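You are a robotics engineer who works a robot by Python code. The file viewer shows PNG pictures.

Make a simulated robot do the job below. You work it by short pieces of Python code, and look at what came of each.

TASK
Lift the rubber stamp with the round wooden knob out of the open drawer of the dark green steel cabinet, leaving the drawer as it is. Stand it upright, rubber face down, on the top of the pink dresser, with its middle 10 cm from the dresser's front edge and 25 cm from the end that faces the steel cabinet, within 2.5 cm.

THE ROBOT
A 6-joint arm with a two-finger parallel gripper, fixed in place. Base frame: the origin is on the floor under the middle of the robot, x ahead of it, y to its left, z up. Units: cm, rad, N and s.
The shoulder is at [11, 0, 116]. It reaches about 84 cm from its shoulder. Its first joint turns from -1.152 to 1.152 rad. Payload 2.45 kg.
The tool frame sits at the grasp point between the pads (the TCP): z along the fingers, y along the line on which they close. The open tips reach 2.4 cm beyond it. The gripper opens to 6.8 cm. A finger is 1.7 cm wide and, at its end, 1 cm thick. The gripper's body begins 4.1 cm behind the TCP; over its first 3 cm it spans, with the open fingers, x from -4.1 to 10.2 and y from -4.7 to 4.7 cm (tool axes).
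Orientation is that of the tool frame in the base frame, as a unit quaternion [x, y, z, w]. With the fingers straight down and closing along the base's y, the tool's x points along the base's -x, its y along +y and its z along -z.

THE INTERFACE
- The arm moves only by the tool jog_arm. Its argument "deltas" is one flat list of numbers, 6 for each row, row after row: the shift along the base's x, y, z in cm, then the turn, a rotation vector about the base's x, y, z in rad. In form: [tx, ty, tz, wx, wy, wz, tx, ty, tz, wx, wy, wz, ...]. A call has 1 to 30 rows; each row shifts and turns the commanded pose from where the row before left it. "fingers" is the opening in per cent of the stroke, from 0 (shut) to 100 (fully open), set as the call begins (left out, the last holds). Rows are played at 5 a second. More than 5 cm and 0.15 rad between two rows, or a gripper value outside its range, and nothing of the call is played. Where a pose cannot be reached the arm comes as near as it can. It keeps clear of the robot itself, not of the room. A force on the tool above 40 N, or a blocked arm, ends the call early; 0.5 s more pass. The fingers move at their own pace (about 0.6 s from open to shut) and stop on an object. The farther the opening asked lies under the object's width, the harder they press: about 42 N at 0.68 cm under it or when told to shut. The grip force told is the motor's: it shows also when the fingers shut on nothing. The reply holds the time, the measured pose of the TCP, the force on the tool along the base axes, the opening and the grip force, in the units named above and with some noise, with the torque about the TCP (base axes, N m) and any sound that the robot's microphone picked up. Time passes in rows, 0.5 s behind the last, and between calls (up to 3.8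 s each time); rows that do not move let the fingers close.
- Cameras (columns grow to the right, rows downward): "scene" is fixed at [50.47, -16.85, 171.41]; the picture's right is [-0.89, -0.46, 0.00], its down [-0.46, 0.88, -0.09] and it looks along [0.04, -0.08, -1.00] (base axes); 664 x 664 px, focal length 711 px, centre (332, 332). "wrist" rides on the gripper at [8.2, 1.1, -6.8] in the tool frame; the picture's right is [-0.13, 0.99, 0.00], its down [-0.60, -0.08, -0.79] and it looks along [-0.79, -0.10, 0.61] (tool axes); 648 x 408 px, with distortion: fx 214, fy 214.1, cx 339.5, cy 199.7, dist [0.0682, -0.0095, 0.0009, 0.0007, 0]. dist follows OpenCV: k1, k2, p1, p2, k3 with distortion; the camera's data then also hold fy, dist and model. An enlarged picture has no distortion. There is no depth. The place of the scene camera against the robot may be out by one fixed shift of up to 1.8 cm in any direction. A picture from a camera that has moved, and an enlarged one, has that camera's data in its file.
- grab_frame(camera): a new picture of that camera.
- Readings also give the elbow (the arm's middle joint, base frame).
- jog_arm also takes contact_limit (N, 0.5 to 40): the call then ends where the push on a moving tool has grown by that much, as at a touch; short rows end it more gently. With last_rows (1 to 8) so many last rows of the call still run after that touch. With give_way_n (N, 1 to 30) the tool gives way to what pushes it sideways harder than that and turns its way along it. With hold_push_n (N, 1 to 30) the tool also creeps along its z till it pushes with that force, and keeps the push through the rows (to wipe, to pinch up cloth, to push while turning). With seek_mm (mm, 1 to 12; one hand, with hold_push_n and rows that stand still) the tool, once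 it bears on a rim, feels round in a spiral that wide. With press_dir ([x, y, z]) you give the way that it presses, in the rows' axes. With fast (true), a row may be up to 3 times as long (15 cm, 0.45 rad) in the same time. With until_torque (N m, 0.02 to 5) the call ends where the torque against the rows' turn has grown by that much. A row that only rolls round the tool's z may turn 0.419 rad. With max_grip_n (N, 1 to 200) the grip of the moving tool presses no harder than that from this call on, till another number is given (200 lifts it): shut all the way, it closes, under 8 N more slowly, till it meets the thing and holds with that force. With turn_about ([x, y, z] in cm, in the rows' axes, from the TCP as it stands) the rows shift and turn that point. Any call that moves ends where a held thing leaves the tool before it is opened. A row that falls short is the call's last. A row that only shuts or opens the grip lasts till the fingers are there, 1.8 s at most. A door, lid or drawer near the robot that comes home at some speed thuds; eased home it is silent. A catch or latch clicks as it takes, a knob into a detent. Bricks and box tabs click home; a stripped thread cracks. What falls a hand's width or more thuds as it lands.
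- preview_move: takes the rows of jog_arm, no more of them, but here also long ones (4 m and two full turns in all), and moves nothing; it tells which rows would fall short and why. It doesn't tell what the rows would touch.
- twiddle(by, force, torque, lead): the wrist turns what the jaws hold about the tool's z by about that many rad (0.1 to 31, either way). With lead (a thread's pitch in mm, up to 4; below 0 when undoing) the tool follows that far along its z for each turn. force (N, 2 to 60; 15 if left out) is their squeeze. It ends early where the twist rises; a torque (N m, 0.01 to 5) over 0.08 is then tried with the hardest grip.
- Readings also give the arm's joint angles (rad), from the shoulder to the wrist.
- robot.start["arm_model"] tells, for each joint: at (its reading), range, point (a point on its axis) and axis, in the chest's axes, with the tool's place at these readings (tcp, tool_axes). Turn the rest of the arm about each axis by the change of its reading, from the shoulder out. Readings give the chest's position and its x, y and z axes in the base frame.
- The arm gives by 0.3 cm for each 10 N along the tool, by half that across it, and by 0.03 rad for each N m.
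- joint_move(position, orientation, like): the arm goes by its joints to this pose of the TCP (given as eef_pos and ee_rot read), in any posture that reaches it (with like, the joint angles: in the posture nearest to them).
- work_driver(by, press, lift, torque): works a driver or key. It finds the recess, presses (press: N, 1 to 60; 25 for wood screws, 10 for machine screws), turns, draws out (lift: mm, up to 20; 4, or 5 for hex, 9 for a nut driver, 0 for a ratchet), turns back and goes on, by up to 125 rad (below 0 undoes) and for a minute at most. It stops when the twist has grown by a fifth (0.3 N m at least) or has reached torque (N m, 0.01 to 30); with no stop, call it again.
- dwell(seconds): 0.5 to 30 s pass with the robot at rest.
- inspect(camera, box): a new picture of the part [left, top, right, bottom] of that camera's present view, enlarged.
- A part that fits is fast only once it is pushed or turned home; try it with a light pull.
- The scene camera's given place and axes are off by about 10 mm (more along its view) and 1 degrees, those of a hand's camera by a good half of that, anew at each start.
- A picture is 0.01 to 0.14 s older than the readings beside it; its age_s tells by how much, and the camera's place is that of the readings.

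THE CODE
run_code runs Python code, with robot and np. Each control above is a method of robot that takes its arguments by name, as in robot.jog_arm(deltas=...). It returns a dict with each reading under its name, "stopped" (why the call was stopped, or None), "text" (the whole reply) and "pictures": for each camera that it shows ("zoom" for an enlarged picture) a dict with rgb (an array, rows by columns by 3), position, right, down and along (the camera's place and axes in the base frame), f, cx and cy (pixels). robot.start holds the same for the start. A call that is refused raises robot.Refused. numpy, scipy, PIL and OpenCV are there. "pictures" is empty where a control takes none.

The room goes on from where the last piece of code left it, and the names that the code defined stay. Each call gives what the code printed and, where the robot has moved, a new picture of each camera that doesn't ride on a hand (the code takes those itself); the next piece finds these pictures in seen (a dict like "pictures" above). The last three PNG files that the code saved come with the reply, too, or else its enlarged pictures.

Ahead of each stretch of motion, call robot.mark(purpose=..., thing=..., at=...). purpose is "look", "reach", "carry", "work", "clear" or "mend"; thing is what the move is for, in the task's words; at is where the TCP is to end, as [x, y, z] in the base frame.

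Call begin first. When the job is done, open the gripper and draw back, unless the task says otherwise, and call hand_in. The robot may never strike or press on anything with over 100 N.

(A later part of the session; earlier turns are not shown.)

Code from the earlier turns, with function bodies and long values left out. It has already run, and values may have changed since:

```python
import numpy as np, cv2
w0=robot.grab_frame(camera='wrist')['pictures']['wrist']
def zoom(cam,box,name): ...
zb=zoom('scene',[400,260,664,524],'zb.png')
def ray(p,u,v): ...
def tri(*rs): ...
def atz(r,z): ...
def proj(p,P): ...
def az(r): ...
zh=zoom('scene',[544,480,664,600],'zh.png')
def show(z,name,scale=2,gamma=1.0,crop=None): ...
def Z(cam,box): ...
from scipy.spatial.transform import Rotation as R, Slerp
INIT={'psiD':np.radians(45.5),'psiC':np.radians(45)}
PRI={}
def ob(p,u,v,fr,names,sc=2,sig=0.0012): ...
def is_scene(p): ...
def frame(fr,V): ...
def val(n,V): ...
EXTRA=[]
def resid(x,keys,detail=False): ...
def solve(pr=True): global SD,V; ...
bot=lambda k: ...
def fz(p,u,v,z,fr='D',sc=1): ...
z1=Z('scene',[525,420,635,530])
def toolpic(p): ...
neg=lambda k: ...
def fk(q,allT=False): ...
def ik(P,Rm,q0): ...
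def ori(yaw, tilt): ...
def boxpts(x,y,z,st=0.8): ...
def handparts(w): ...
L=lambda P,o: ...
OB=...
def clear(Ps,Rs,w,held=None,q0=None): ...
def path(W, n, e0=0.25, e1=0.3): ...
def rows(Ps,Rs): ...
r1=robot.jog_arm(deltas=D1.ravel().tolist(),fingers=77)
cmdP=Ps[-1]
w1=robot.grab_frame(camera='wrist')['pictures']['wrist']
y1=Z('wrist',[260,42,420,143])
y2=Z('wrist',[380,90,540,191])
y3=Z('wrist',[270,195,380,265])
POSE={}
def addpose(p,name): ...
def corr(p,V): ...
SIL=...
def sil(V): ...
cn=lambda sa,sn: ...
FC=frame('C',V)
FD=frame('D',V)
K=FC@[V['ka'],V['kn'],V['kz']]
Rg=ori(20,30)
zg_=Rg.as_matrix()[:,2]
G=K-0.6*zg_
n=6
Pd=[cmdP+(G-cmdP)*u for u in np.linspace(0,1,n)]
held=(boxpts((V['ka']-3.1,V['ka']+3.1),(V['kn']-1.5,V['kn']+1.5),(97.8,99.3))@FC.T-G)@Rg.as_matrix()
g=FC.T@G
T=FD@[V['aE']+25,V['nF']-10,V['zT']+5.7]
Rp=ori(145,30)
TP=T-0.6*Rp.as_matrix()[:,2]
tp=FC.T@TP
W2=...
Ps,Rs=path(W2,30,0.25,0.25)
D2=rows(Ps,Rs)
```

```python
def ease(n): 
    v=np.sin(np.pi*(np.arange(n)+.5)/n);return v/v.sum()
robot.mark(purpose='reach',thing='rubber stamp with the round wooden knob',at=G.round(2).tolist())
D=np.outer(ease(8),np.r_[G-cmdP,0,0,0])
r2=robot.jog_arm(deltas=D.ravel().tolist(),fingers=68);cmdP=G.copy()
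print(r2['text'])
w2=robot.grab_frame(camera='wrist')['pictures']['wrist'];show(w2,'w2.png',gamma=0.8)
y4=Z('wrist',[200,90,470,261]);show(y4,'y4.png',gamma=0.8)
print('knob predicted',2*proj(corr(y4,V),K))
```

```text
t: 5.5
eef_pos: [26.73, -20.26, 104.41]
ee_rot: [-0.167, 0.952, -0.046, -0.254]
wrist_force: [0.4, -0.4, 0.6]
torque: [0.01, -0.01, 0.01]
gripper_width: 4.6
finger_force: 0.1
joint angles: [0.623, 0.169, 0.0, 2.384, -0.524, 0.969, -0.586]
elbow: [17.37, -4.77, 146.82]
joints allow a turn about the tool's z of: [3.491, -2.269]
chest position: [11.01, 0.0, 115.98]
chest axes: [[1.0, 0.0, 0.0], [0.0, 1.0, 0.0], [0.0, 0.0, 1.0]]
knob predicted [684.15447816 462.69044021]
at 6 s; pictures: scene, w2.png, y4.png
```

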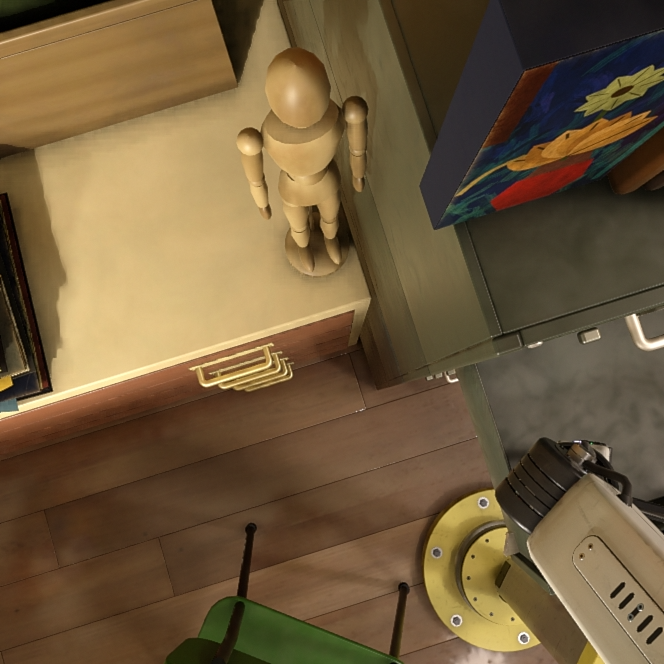

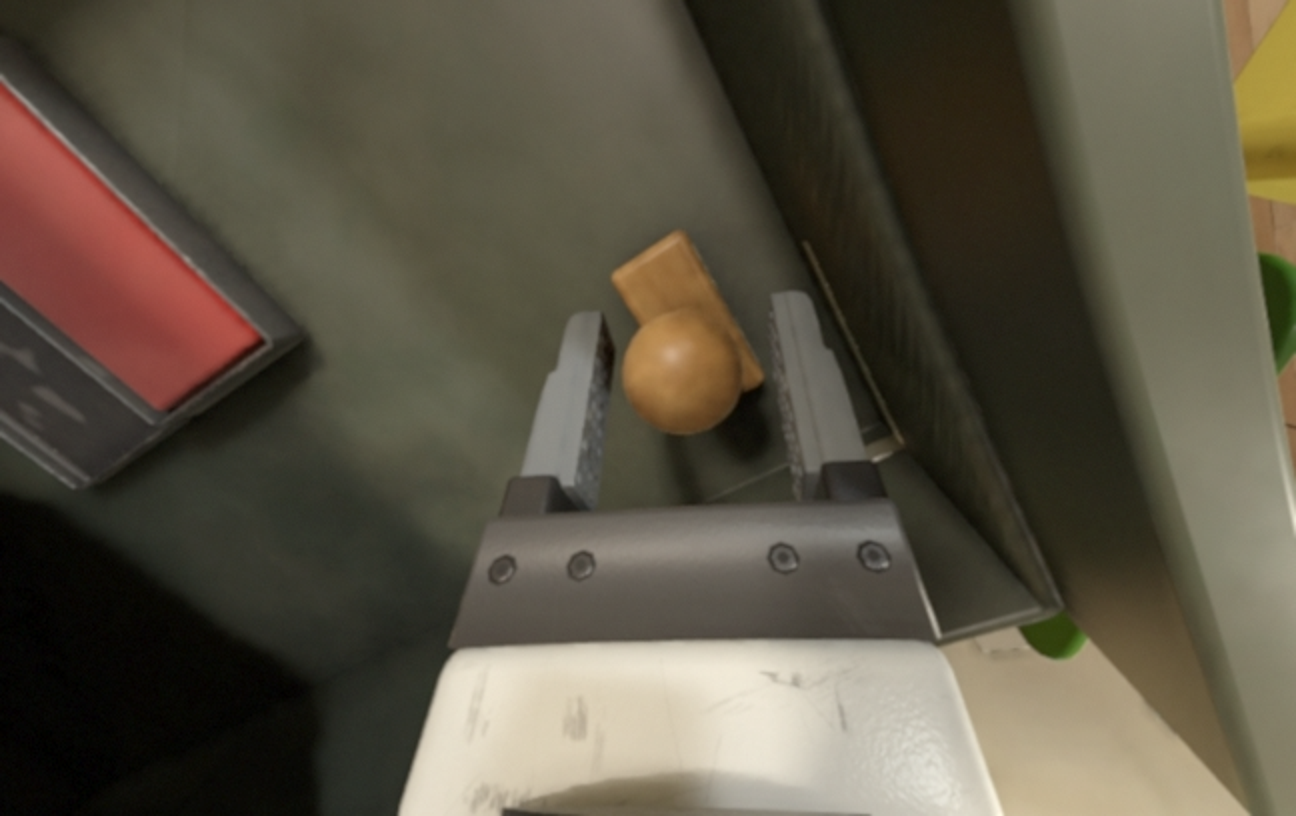

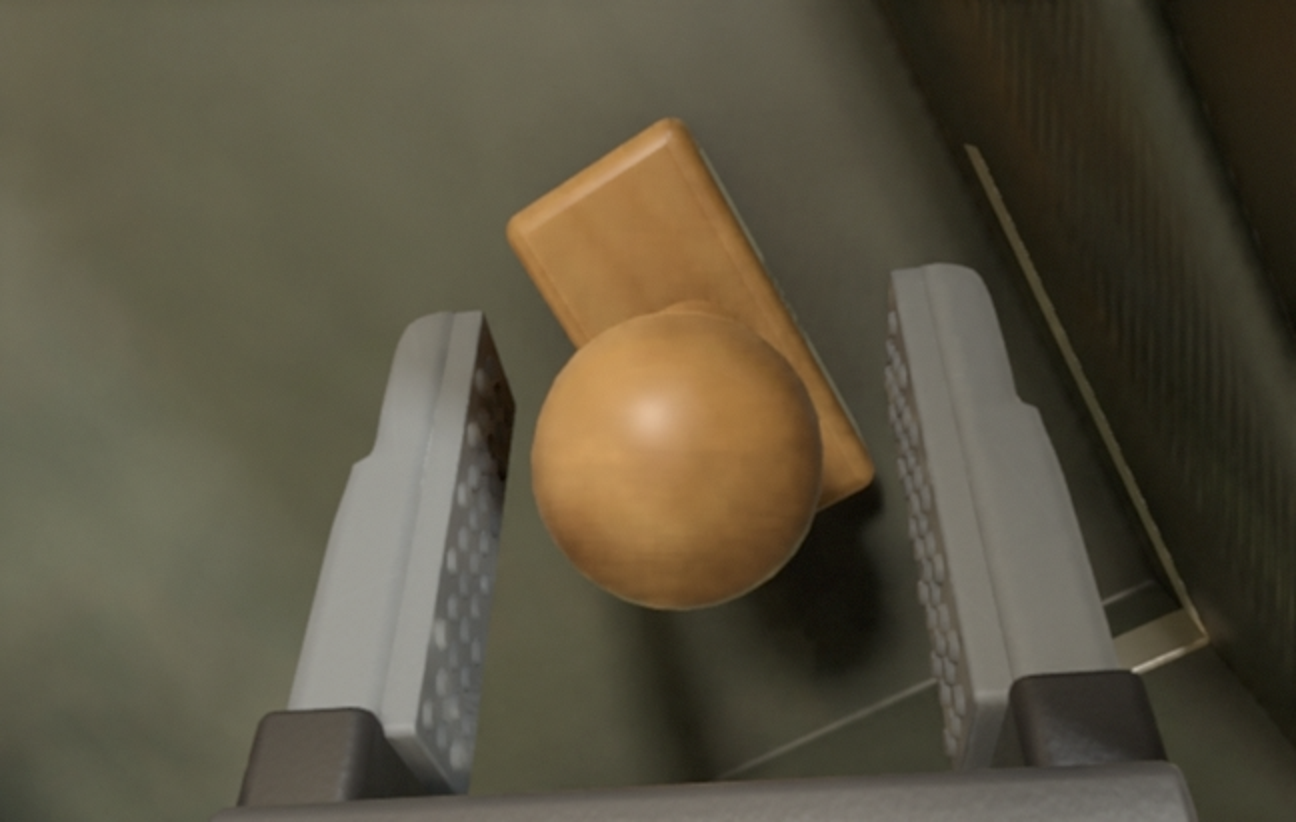

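```python
addpose(w2,'F');print(w2['position'],y4['position'])
SIL.append((y4,[(531,465),(545,395),(578,349),(680,310),(745,327),(800,380),(823,460),(808,525),(760,585),(675,609),(600,585),(552,535)],.003))
ob(y4,527,236,'C',cn(-1,-1),sig=.004);ob(y4,671,143,'C',cn(-1,1),sig=.004)
ob(y4,875,0,'C',(None,'nFl','zFl'),sig=.005);ob(y4,725,776,'C',('aWi',None,'zFl'),sig=.006)
solve(False);print({k:(round(V[k],2),round(SD[k],2)) for k in ('ka','kn','kz','kr','bz','zFl','zT','aE','nF')})
FC=frame('C',V);FD=frame('D',V)
K=FC@[V['ka'],V['kn'],V['kz']];kt=R.from_quat(r2['ee_rot']).inv().apply(K-r2['eef_pos']);print('knob',K,'in tool',kt)
o,d=ray(corr(toolpic(y4),V),677/2,459/2);print('ray in tool',o+d*np.linalg.norm(kt-o))
for sy in (-1,1): print(2*proj(corr(toolpic(y4),V),[V['fw'],sy*2.31,2.4]))
```

```text
[ 22.81 -20.62 114.43] [ 22.81 -20.62 114.43]
big ('aE', 'nF', 'zT') (380.5, 238.5) 2.1
cost 23.187843407646316
{'ka': (np.float64(4.47), np.float64(0.16)), 'kn': (np.float64(-33.27), np.float64(0.06)), 'kz': (np.float64(103.86), np.float64(0.2)), 'kr': (np.float64(1.59), np.float64(0.01)), 'bz': (np.float64(99.42), np.float64(0.24)), 'zFl': (np.float64(97.68), np.float64(0.31)), 'zT': (np.float64(76.38), np.float64(0.27)), 'aE': (np.float64(16.57), np.float64(0.19)), 'nF': (np.float64(-59.04), np.float64(0.17))}
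knob [ 26.53940971 -20.55528518 103.85615659] in tool [-0.03381334 -0.21105732  0.62013869]
ray in tool [-0.04872696 -0.16333007  0.60988265]
[484.77305306 310.21132292]
[887.03302467 270.00039944]
at 6 s; pictures: none, as the robot has not moved
```

```python
dy=-0.18*Rg.as_matrix()[:,1]
robot.mark(purpose='reach',thing='rubber stamp with the round wooden knob',at=(cmdP+dy).round(2).tolist())
r3=robot.jog_arm(deltas=[*dy,0,0,0]+[0]*18,fingers=0,max_grip_n=28);cmdP=cmdP+dy
print(r3['text'])
y5=Z('wrist',[200,90,470,261]);show(y5,'y5.png',gamma=0.8)
```

```text
t: 6.6
eef_pos: [26.74, -20.47, 104.34]
ee_rot: [-0.167, 0.952, -0.046, -0.254]
wrist_force: [0.3, 0.5, 0.7]
mean force: [0.04, -0.12, 0.01]
torque: [-0.03, -0.01, 0.04]
gripper_width: 3.02
finger_force: 24.2
joint angles: [0.628, 0.178, 0.0, 2.377, -0.527, 0.967, -0.586]
elbow: [17.78, -4.72, 146.65]
joints allow a turn about the tool's z of: [3.491, -2.269]
chest position: [11.01, 0.0, 115.98]
chest axes: [[1.0, 0.0, 0.0], [0.0, 1.0, 0.0], [0.0, 0.0, 1.0]]
at 7 s; pictures: scene, y5.png
```

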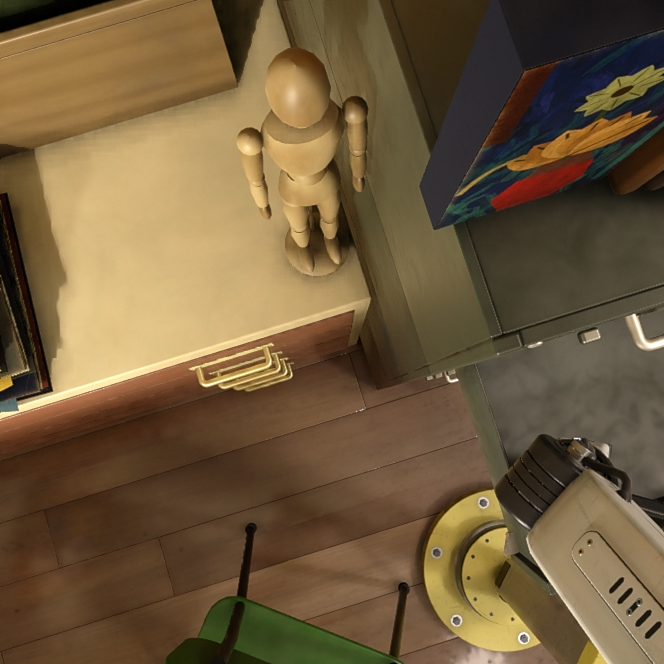

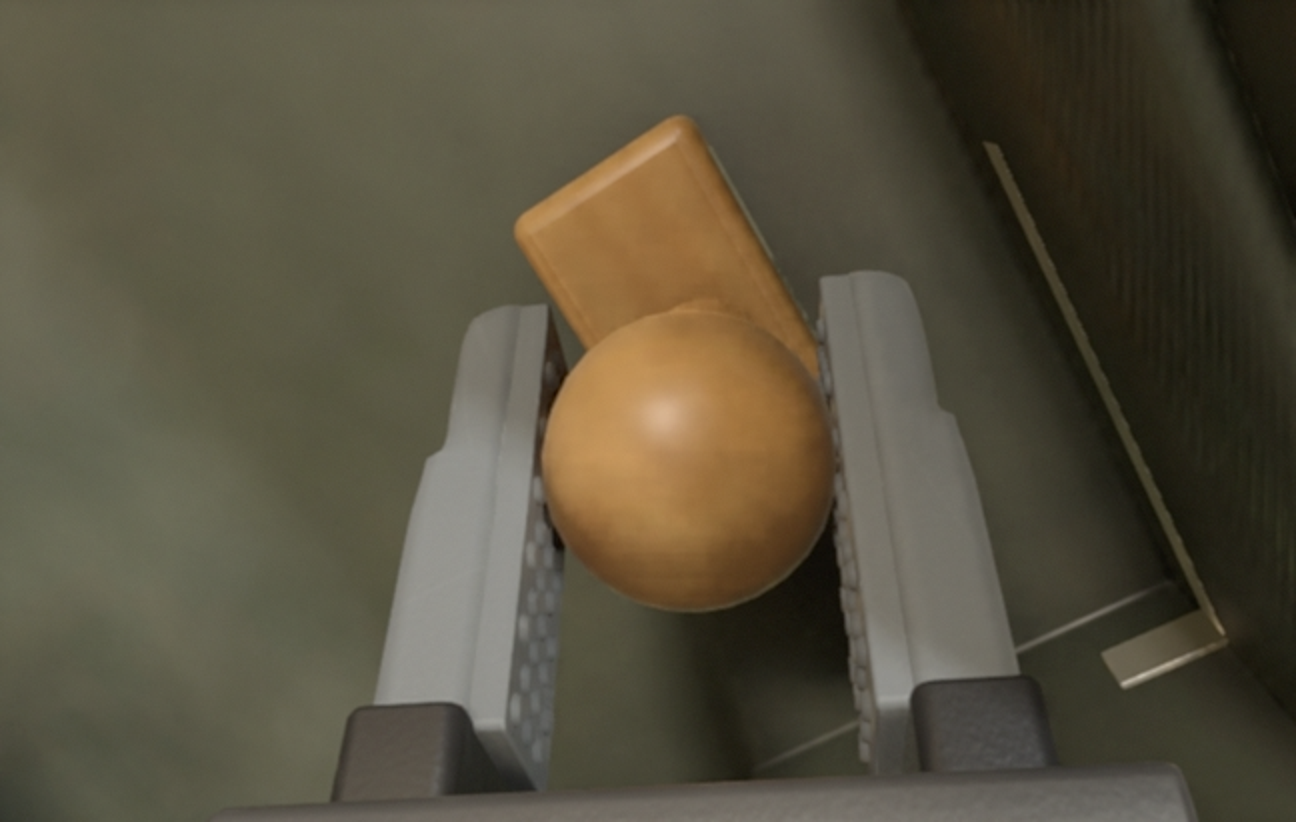

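```python
g=FC.T@cmdP
T=FD@[V['aE']+25,V['nF']-10,V['zT']+6.15];Rp=ori(145,30);TP=T-0.55*Rp.as_matrix()[:,2];tp=FC.T@TP;print(T,TP,tp)
W2=[(*g,20,30),(g[0]+.3,g[1]-.3,108.7,20,30),(g[0]+2.2,g[1]-.8,114.6,20,30),(12.5,-34.6,117.4,28,30),(21,-35.6,116.5,48,30),(31,-42,110,85,30),(38.7,-55,99.5,122,30),(tp[0]-.4,tp[1]+2.5,89.5,142,30),(tp[0],tp[1],tp[2]+2.3,145,30)]
Ps,Rs=path(W2,30,0.25,0.25);D2=rows(Ps,Rs)
mx=np.linalg.norm(D2[:,:3],axis=1).max(),np.linalg.norm(D2[:,3:],axis=1).max();print(mx)
pv=robot.preview_move(deltas=D2.ravel().tolist())['text'];print(pv)
if 'every row is in reach' in pv and mx[1]<0.15:
    robot.mark(purpose='carry',thing='rubber stamp with the round wooden knob',at=TP.round(2).tolist())
    r4=robot.jog_arm(deltas=D2.ravel().tolist());cmdP=Ps[-1];cmdR=Rs[-1]
    print(r4['text'],cmdP,cmdR.as_quat())
    w3=robot.grab_frame(camera='wrist')['pictures']['wrist'];show(w3,'w3.png')
    y6=Z('wrist',[200,90,470,261]);show(y6,'y6.png',gamma=0.8)
```

```text
[ 78.113745   -19.8245523   82.53464319] [ 77.88847819 -19.66681878  83.01095716] [ 41.66846059 -68.68142534  83.01095716]
(np.float64(3.4047062171073605), np.float64(0.13304093829951988))
every row is in reach
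t: 13.1
eef_pos: [77.83, -19.59, 85.55]
ee_rot: [0.921, -0.291, 0.247, 0.078]
wrist_force: [0.4, 0.0, -0.2]
torque: [-0.01, 0.03, -0.01]
gripper_width: 0.0
finger_force: 24.3
joint angles: [0.241, 1.403, 0.0, 0.784, -0.394, 0.494, -2.466]
elbow: [41.54, -7.59, 118.28]
joints allow a turn about the tool's z of: [5.411, -0.524]
chest position: [11.01, 0.0, 115.98]
chest axes: [[1.0, 0.0, 0.0], [0.0, 1.0, 0.0], [0.0, 0.0, 1.0]]
stopped in row 30: the held thing left the tool; the commanded pose is now the measured one [ 77.88847819 -19.66681878  85.31095716] [-0.92121983  0.2904595  -0.24684011 -0.07782839]
at 13 s; pictures: scene, w3.png, y6.png
```

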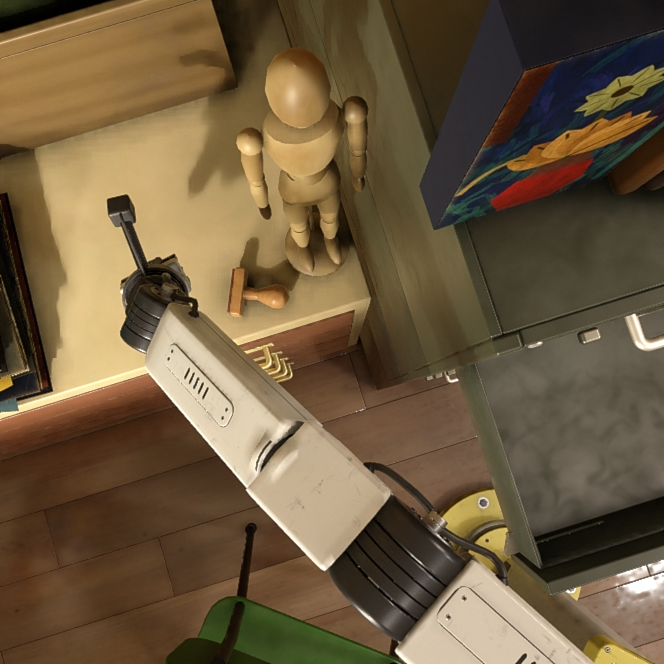

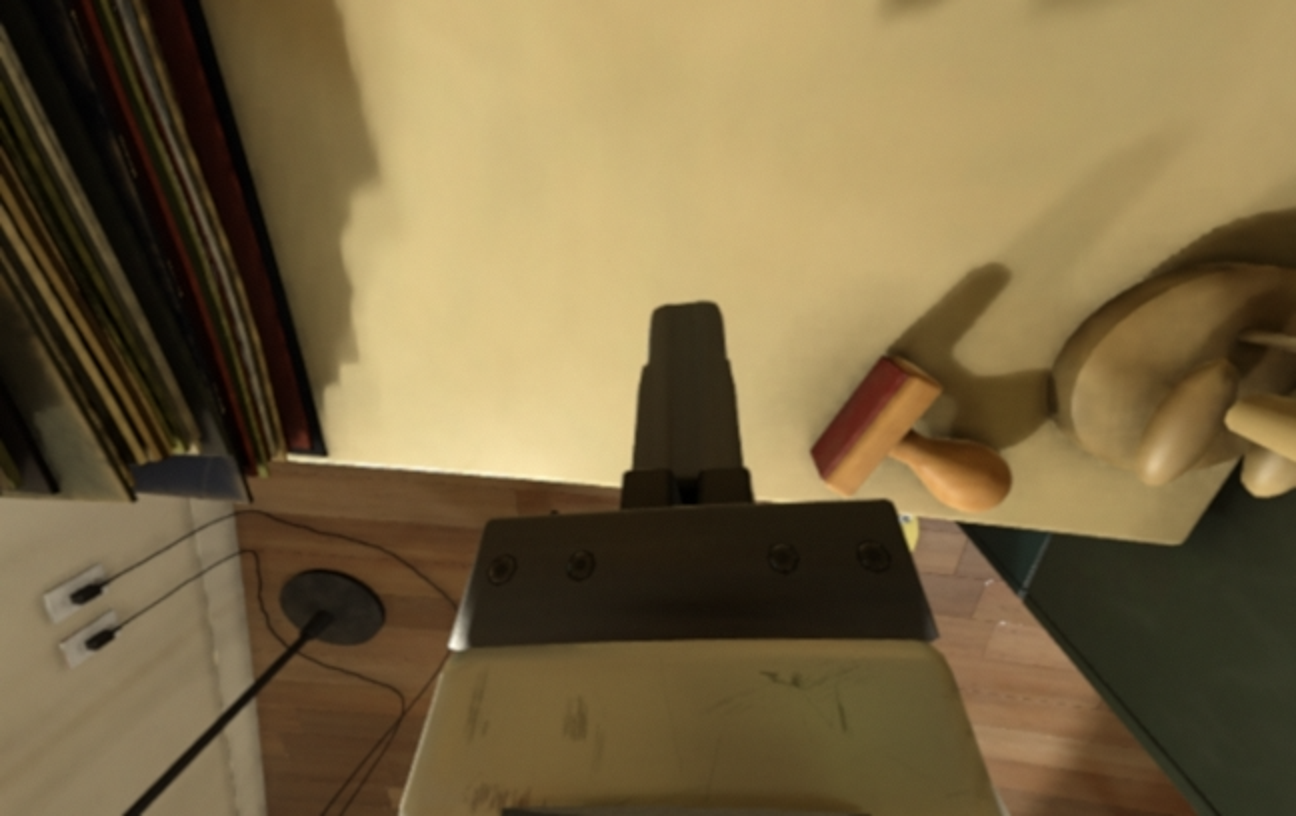

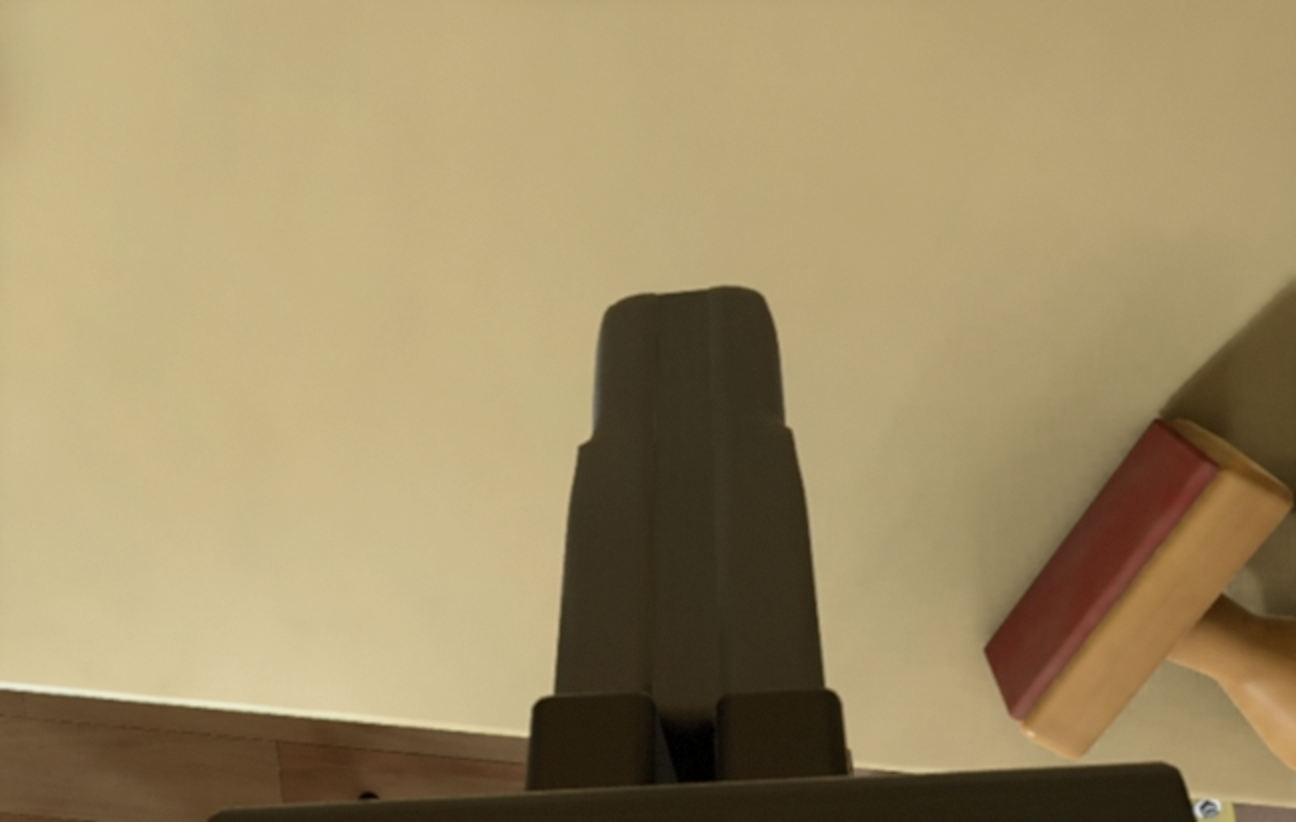

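```python
x1=Z('scene',[200,236,311,347]);show(x1,'x1.png')
x2=Z('wrist',[380,165,540,266]);show(x2,'x2.png',gamma=0.8)
x3=Z('wrist',[470,190,648,320]);show(x3,'x3.png',gamma=0.7)
for z in (x1,x2,x3): print({k:v for k,v in z.items() if k!='rgb'},z['rgb'].shape)
print(2*proj(corr(x3,V),FD@[V['aE'],V['nF'],V['zT']]))
```

```text
{'position': array([ 50.47, -16.85, 171.41]), 'right': array([-0.8855, -0.4647,  0.    ]), 'down': array([-0.4628,  0.8819, -0.0899]), 'along': array([ 0.0418, -0.0796, -0.9959]), 'f': 4251.5, 'cx': 789.6, 'cy': 574.3, 'age_s': 0.042} (664, 664, 3)
{'position': array([ 80.39, -22.79,  95.57]), 'right': array([-0.6596, -0.7489, -0.0643]), 'down': array([-0.709 ,  0.5915,  0.3841]), 'along': array([-0.2496,  0.299 , -0.921 ]), 'f': 877.1, 'cx': -149.3, 'cy': 141.5, 'age_s': 0.032} (411, 648, 3)
{'position': array([ 80.39, -22.79,  95.57]), 'right': array([-0.6596, -0.7489, -0.0643]), 'down': array([-0.709 ,  0.5915,  0.3841]), 'along': array([-0.2496,  0.299 , -0.921 ]), 'f': 703.6, 'cx': -346.2, 'cy': 31.2, 'age_s': 0.032} (411, 648, 3)
[864.52419274 527.80714418]
at 13 s; pictures: x1.png, x2.png, x3.png
```

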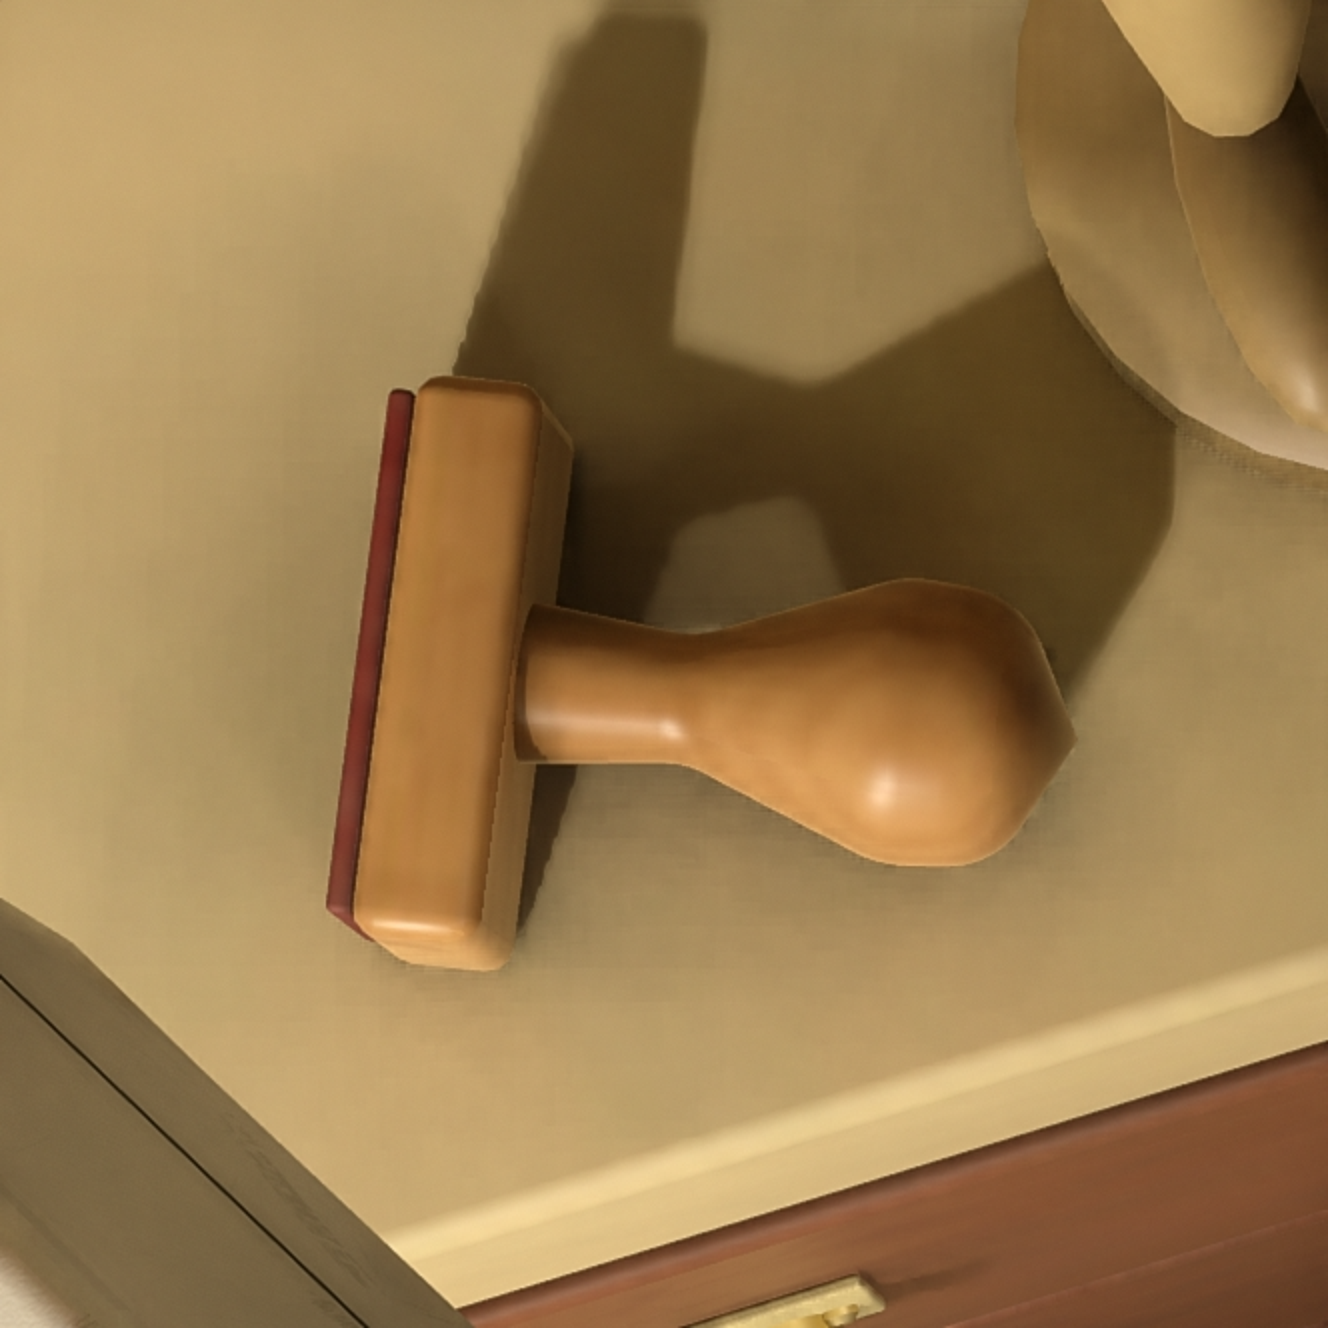

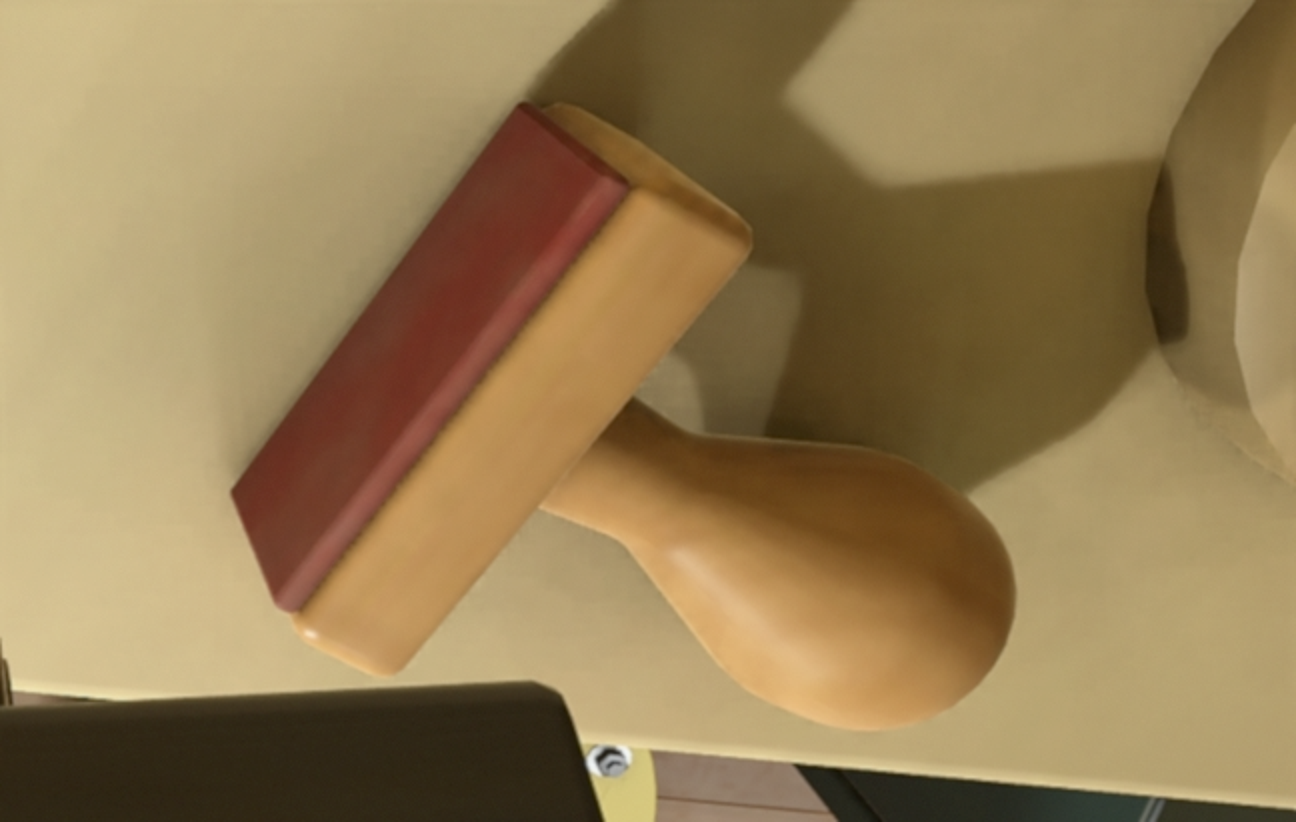

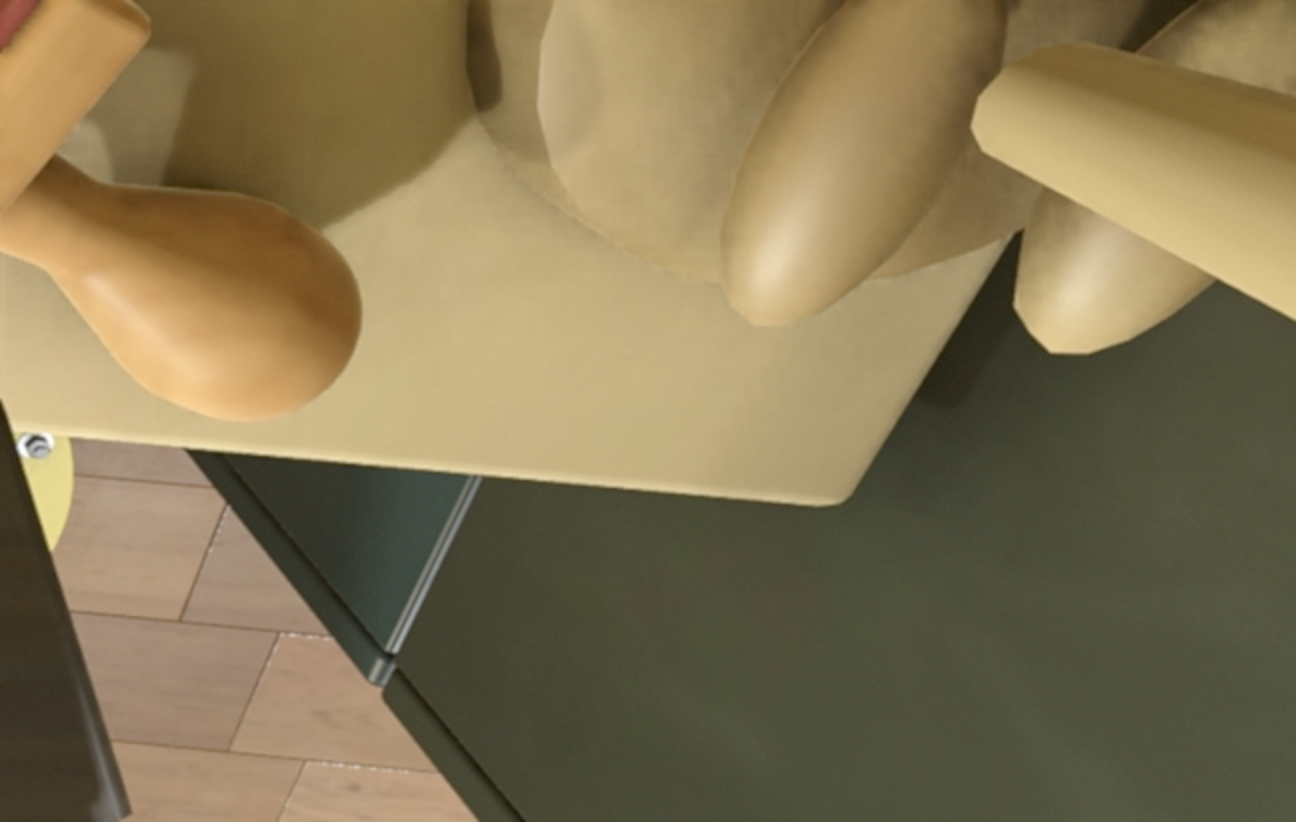

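```python
addpose(w3,'G')
V['psiS']=INIT['psiS']=np.radians(201);cS=fz(x1,357,648,79.3,'S',2);print(cS)
INIT.update(x0=cS[0],x1=cS[0]+1.7,y0=cS[1],z0=77.9,rl=2.9,rw=1.4,wl=3.1,ww=1.52,xt=cS[0]+7.9)
rc=lambda sy,sz:('x0',(lambda V:V['y0']+sy*V['rl']),(lambda V:V['z0']+sz*V['rw']))
ob(x1,388,389,'S',rc(1,1),sig=.0005);ob(x1,326,908,'S',rc(-1,1),sig=.0005)
ob(x2,522,99,'S',rc(1,-1),sig=.002);ob(x2,614,178,'S',rc(1,1),sig=.004);ob(x2,229,491,'S',rc(-1,-1),sig=.002);ob(x2,277,607,'S',rc(-1,1),sig=.003)
hi=lambda d:(lambda V:V['z0']+V['ww']-d);lo=lambda d:(lambda V:V['z0']-V['ww']+d)
ob(x1,534,480,'S',('x1',None,hi(.3)),sig=.0005);ob(x1,485,880,'S',('x1',None,hi(.3)),sig=.0005)
ob(x1,571,480,'S',('x1',None,lo(.3)),sig=.0005);ob(x1,522,880,'S',('x1',None,lo(.3)),sig=.0005)
for uv in [(740,268),(412,660)]: ob(x2,*uv,'S',((lambda V:V['x1']-.09),None,hi(.09)),sig=.002)
ob(x1,480,377,'S',(None,(lambda V:V['y0']+V['wl']),hi(.3)),sig=.0004);ob(x1,450,967,'S',(None,(lambda V:V['y0']-V['wl']),lo(.3)),sig=.0004)
ob(x2,345,661,'S',(None,(lambda V:V['y0']-V['wl']),hi(.28)),sig=.002)
ob(x1,1076,738,'S',('xt','y0',(lambda V:V['z0']+.1)),sig=.0005)
PRI['ww']=(1.52,.05);EXTRA.append(lambda V:(V['z0']-V['ww']-V['zT'])/0.08)
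ob(x3,843,507,'D',('aE','nF','zT'),sig=.003);ob(x3,100,440,'D',(None,'nF','zT'),sig=.003);ob(x3,1010,243,'D',('aE',None,'zT'),sig=.003);ob(y6,0,689,'D',(None,'nF','zT'),sig=.003);ob(y6,525,737,'D',(None,'nF','zT'),sig=.003)
ob(w3,290,459,'D',(None,'nF','zT'),sig=.004)
solve()
FS=frame('S',V);FD=frame('D',V);FC=frame('C',V)
B=FS@[V['x0'],V['y0'],V['z0']];print('rubber face centre',B,FC.T@B,np.degrees(V['psiS']))
x4=Z('scene',[90,180,290,380]);show(x4,'x4.png',gamma=0.7)
x5=Z('scene',[200,30,420,250]);show(x5,'x5.png')
```

```text
[-57.45  45.99  79.3 ]
cost 27.252875302652832
psiD 0.782±0.002; psiC 0.780±0.003; st0 -1.055±0.092; sr0 0.008±0.001; wt0 -0.226±0.027; wr0 -0.006±0.002; st1 0.559±0.084; sr1 -0.006±0.001; wt1 -0.149±0.061; wr1 0.001±0.002; st2 0.831±0.202; sr2 0.003±0.002; wt2 -0.384±0.133; wr2 -0.002±0.002; aE 16.481±0.128; nF -59.110±0.079; zT 76.240±0.132; aO 18.657±0.122; zO 70.305±0.151; aP0 31.765±0.122; aP1 44.850±0.135; nP -58.618±0.089; zp1 64.135±0.175; zp2 47.081±0.238; zp3 29.975±0.333; zp4 12.836±0.472; hp 3.635±0.116; aQ1 124.823±0.460; nf1 -57.657±0.123; nf2 -43.647±0.125; zB 0.913±1.329; aC 15.144±0.181; nC -47.028±0.087; zS 97.223±0.149; zCT 127.441±0.428; aCi 13.382±0.196; aW 12.643±0.150; zW0 97.682±0.234; zW1 106.731±0.197; aWi 12.216±0.153; fw 0.803±0.023; fzt 2.399±0.058; fy 3.443±0.035; sx 1.761±0.150; sz -4.866±0.105; sy1 1.592±0.040; sy2 2.903±0.070; fzb -2.997±0.094; At0 0.009±0.042; Ar0 0.001±0.002; At1 -0.033±0.051; Ar1 -0.000±0.001; At2 0.002±0.047; Ar2 -0.000±0.001; Et0 -0.040±0.042; Er0 0.000±0.001; Et1 -0.005±0.042; Er1 -0.000±0.001; Et2 -0.055±0.052; Er2 -0.001±0.002; ka 4.395±0.129; kn -33.269±0.059; kz 103.900±0.178; kr 1.595±0.009; bl 2.810±0.028; bw 1.220±0.025; bz 99.453±0.209; nPi -28.170±0.107; nPo -27.105±0.148; zPan 110.525±0.308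; zFl 97.720±0.296; nFl -28.638±0.088; ga 4.000±300.000; gn -28.800±300.000; gz 100.000±300.000; Ft0 0.025±0.041; Fr0 -0.000±0.002; Ft1 0.017±0.044; Fr1 0.000±0.002; Ft2 0.055±0.054; Fr2 -0.000±0.002; Gt0 0.001±0.048; Gr0 -0.001±0.002; Gt1 0.006±0.049; Gr1 0.001±0.002; Gt2 -0.023±0.050; Gr2 0.001±0.002; psiS 3.517±0.005; x0 -57.094±0.227; x1 -55.420±0.228; y0 46.484±0.262; z0 77.841±0.132; rl 2.864±0.024; rw 1.272±0.056; wl 3.108±0.027; ww 1.537±0.038; xt -49.325±0.230
rubber face centre [ 70.15815589 -22.32369581  77.84145826] [ 34.19841638 -65.19955943  77.84145826] 201.5008806132335
at 13 s; pictures: x4.png, x5.png
```

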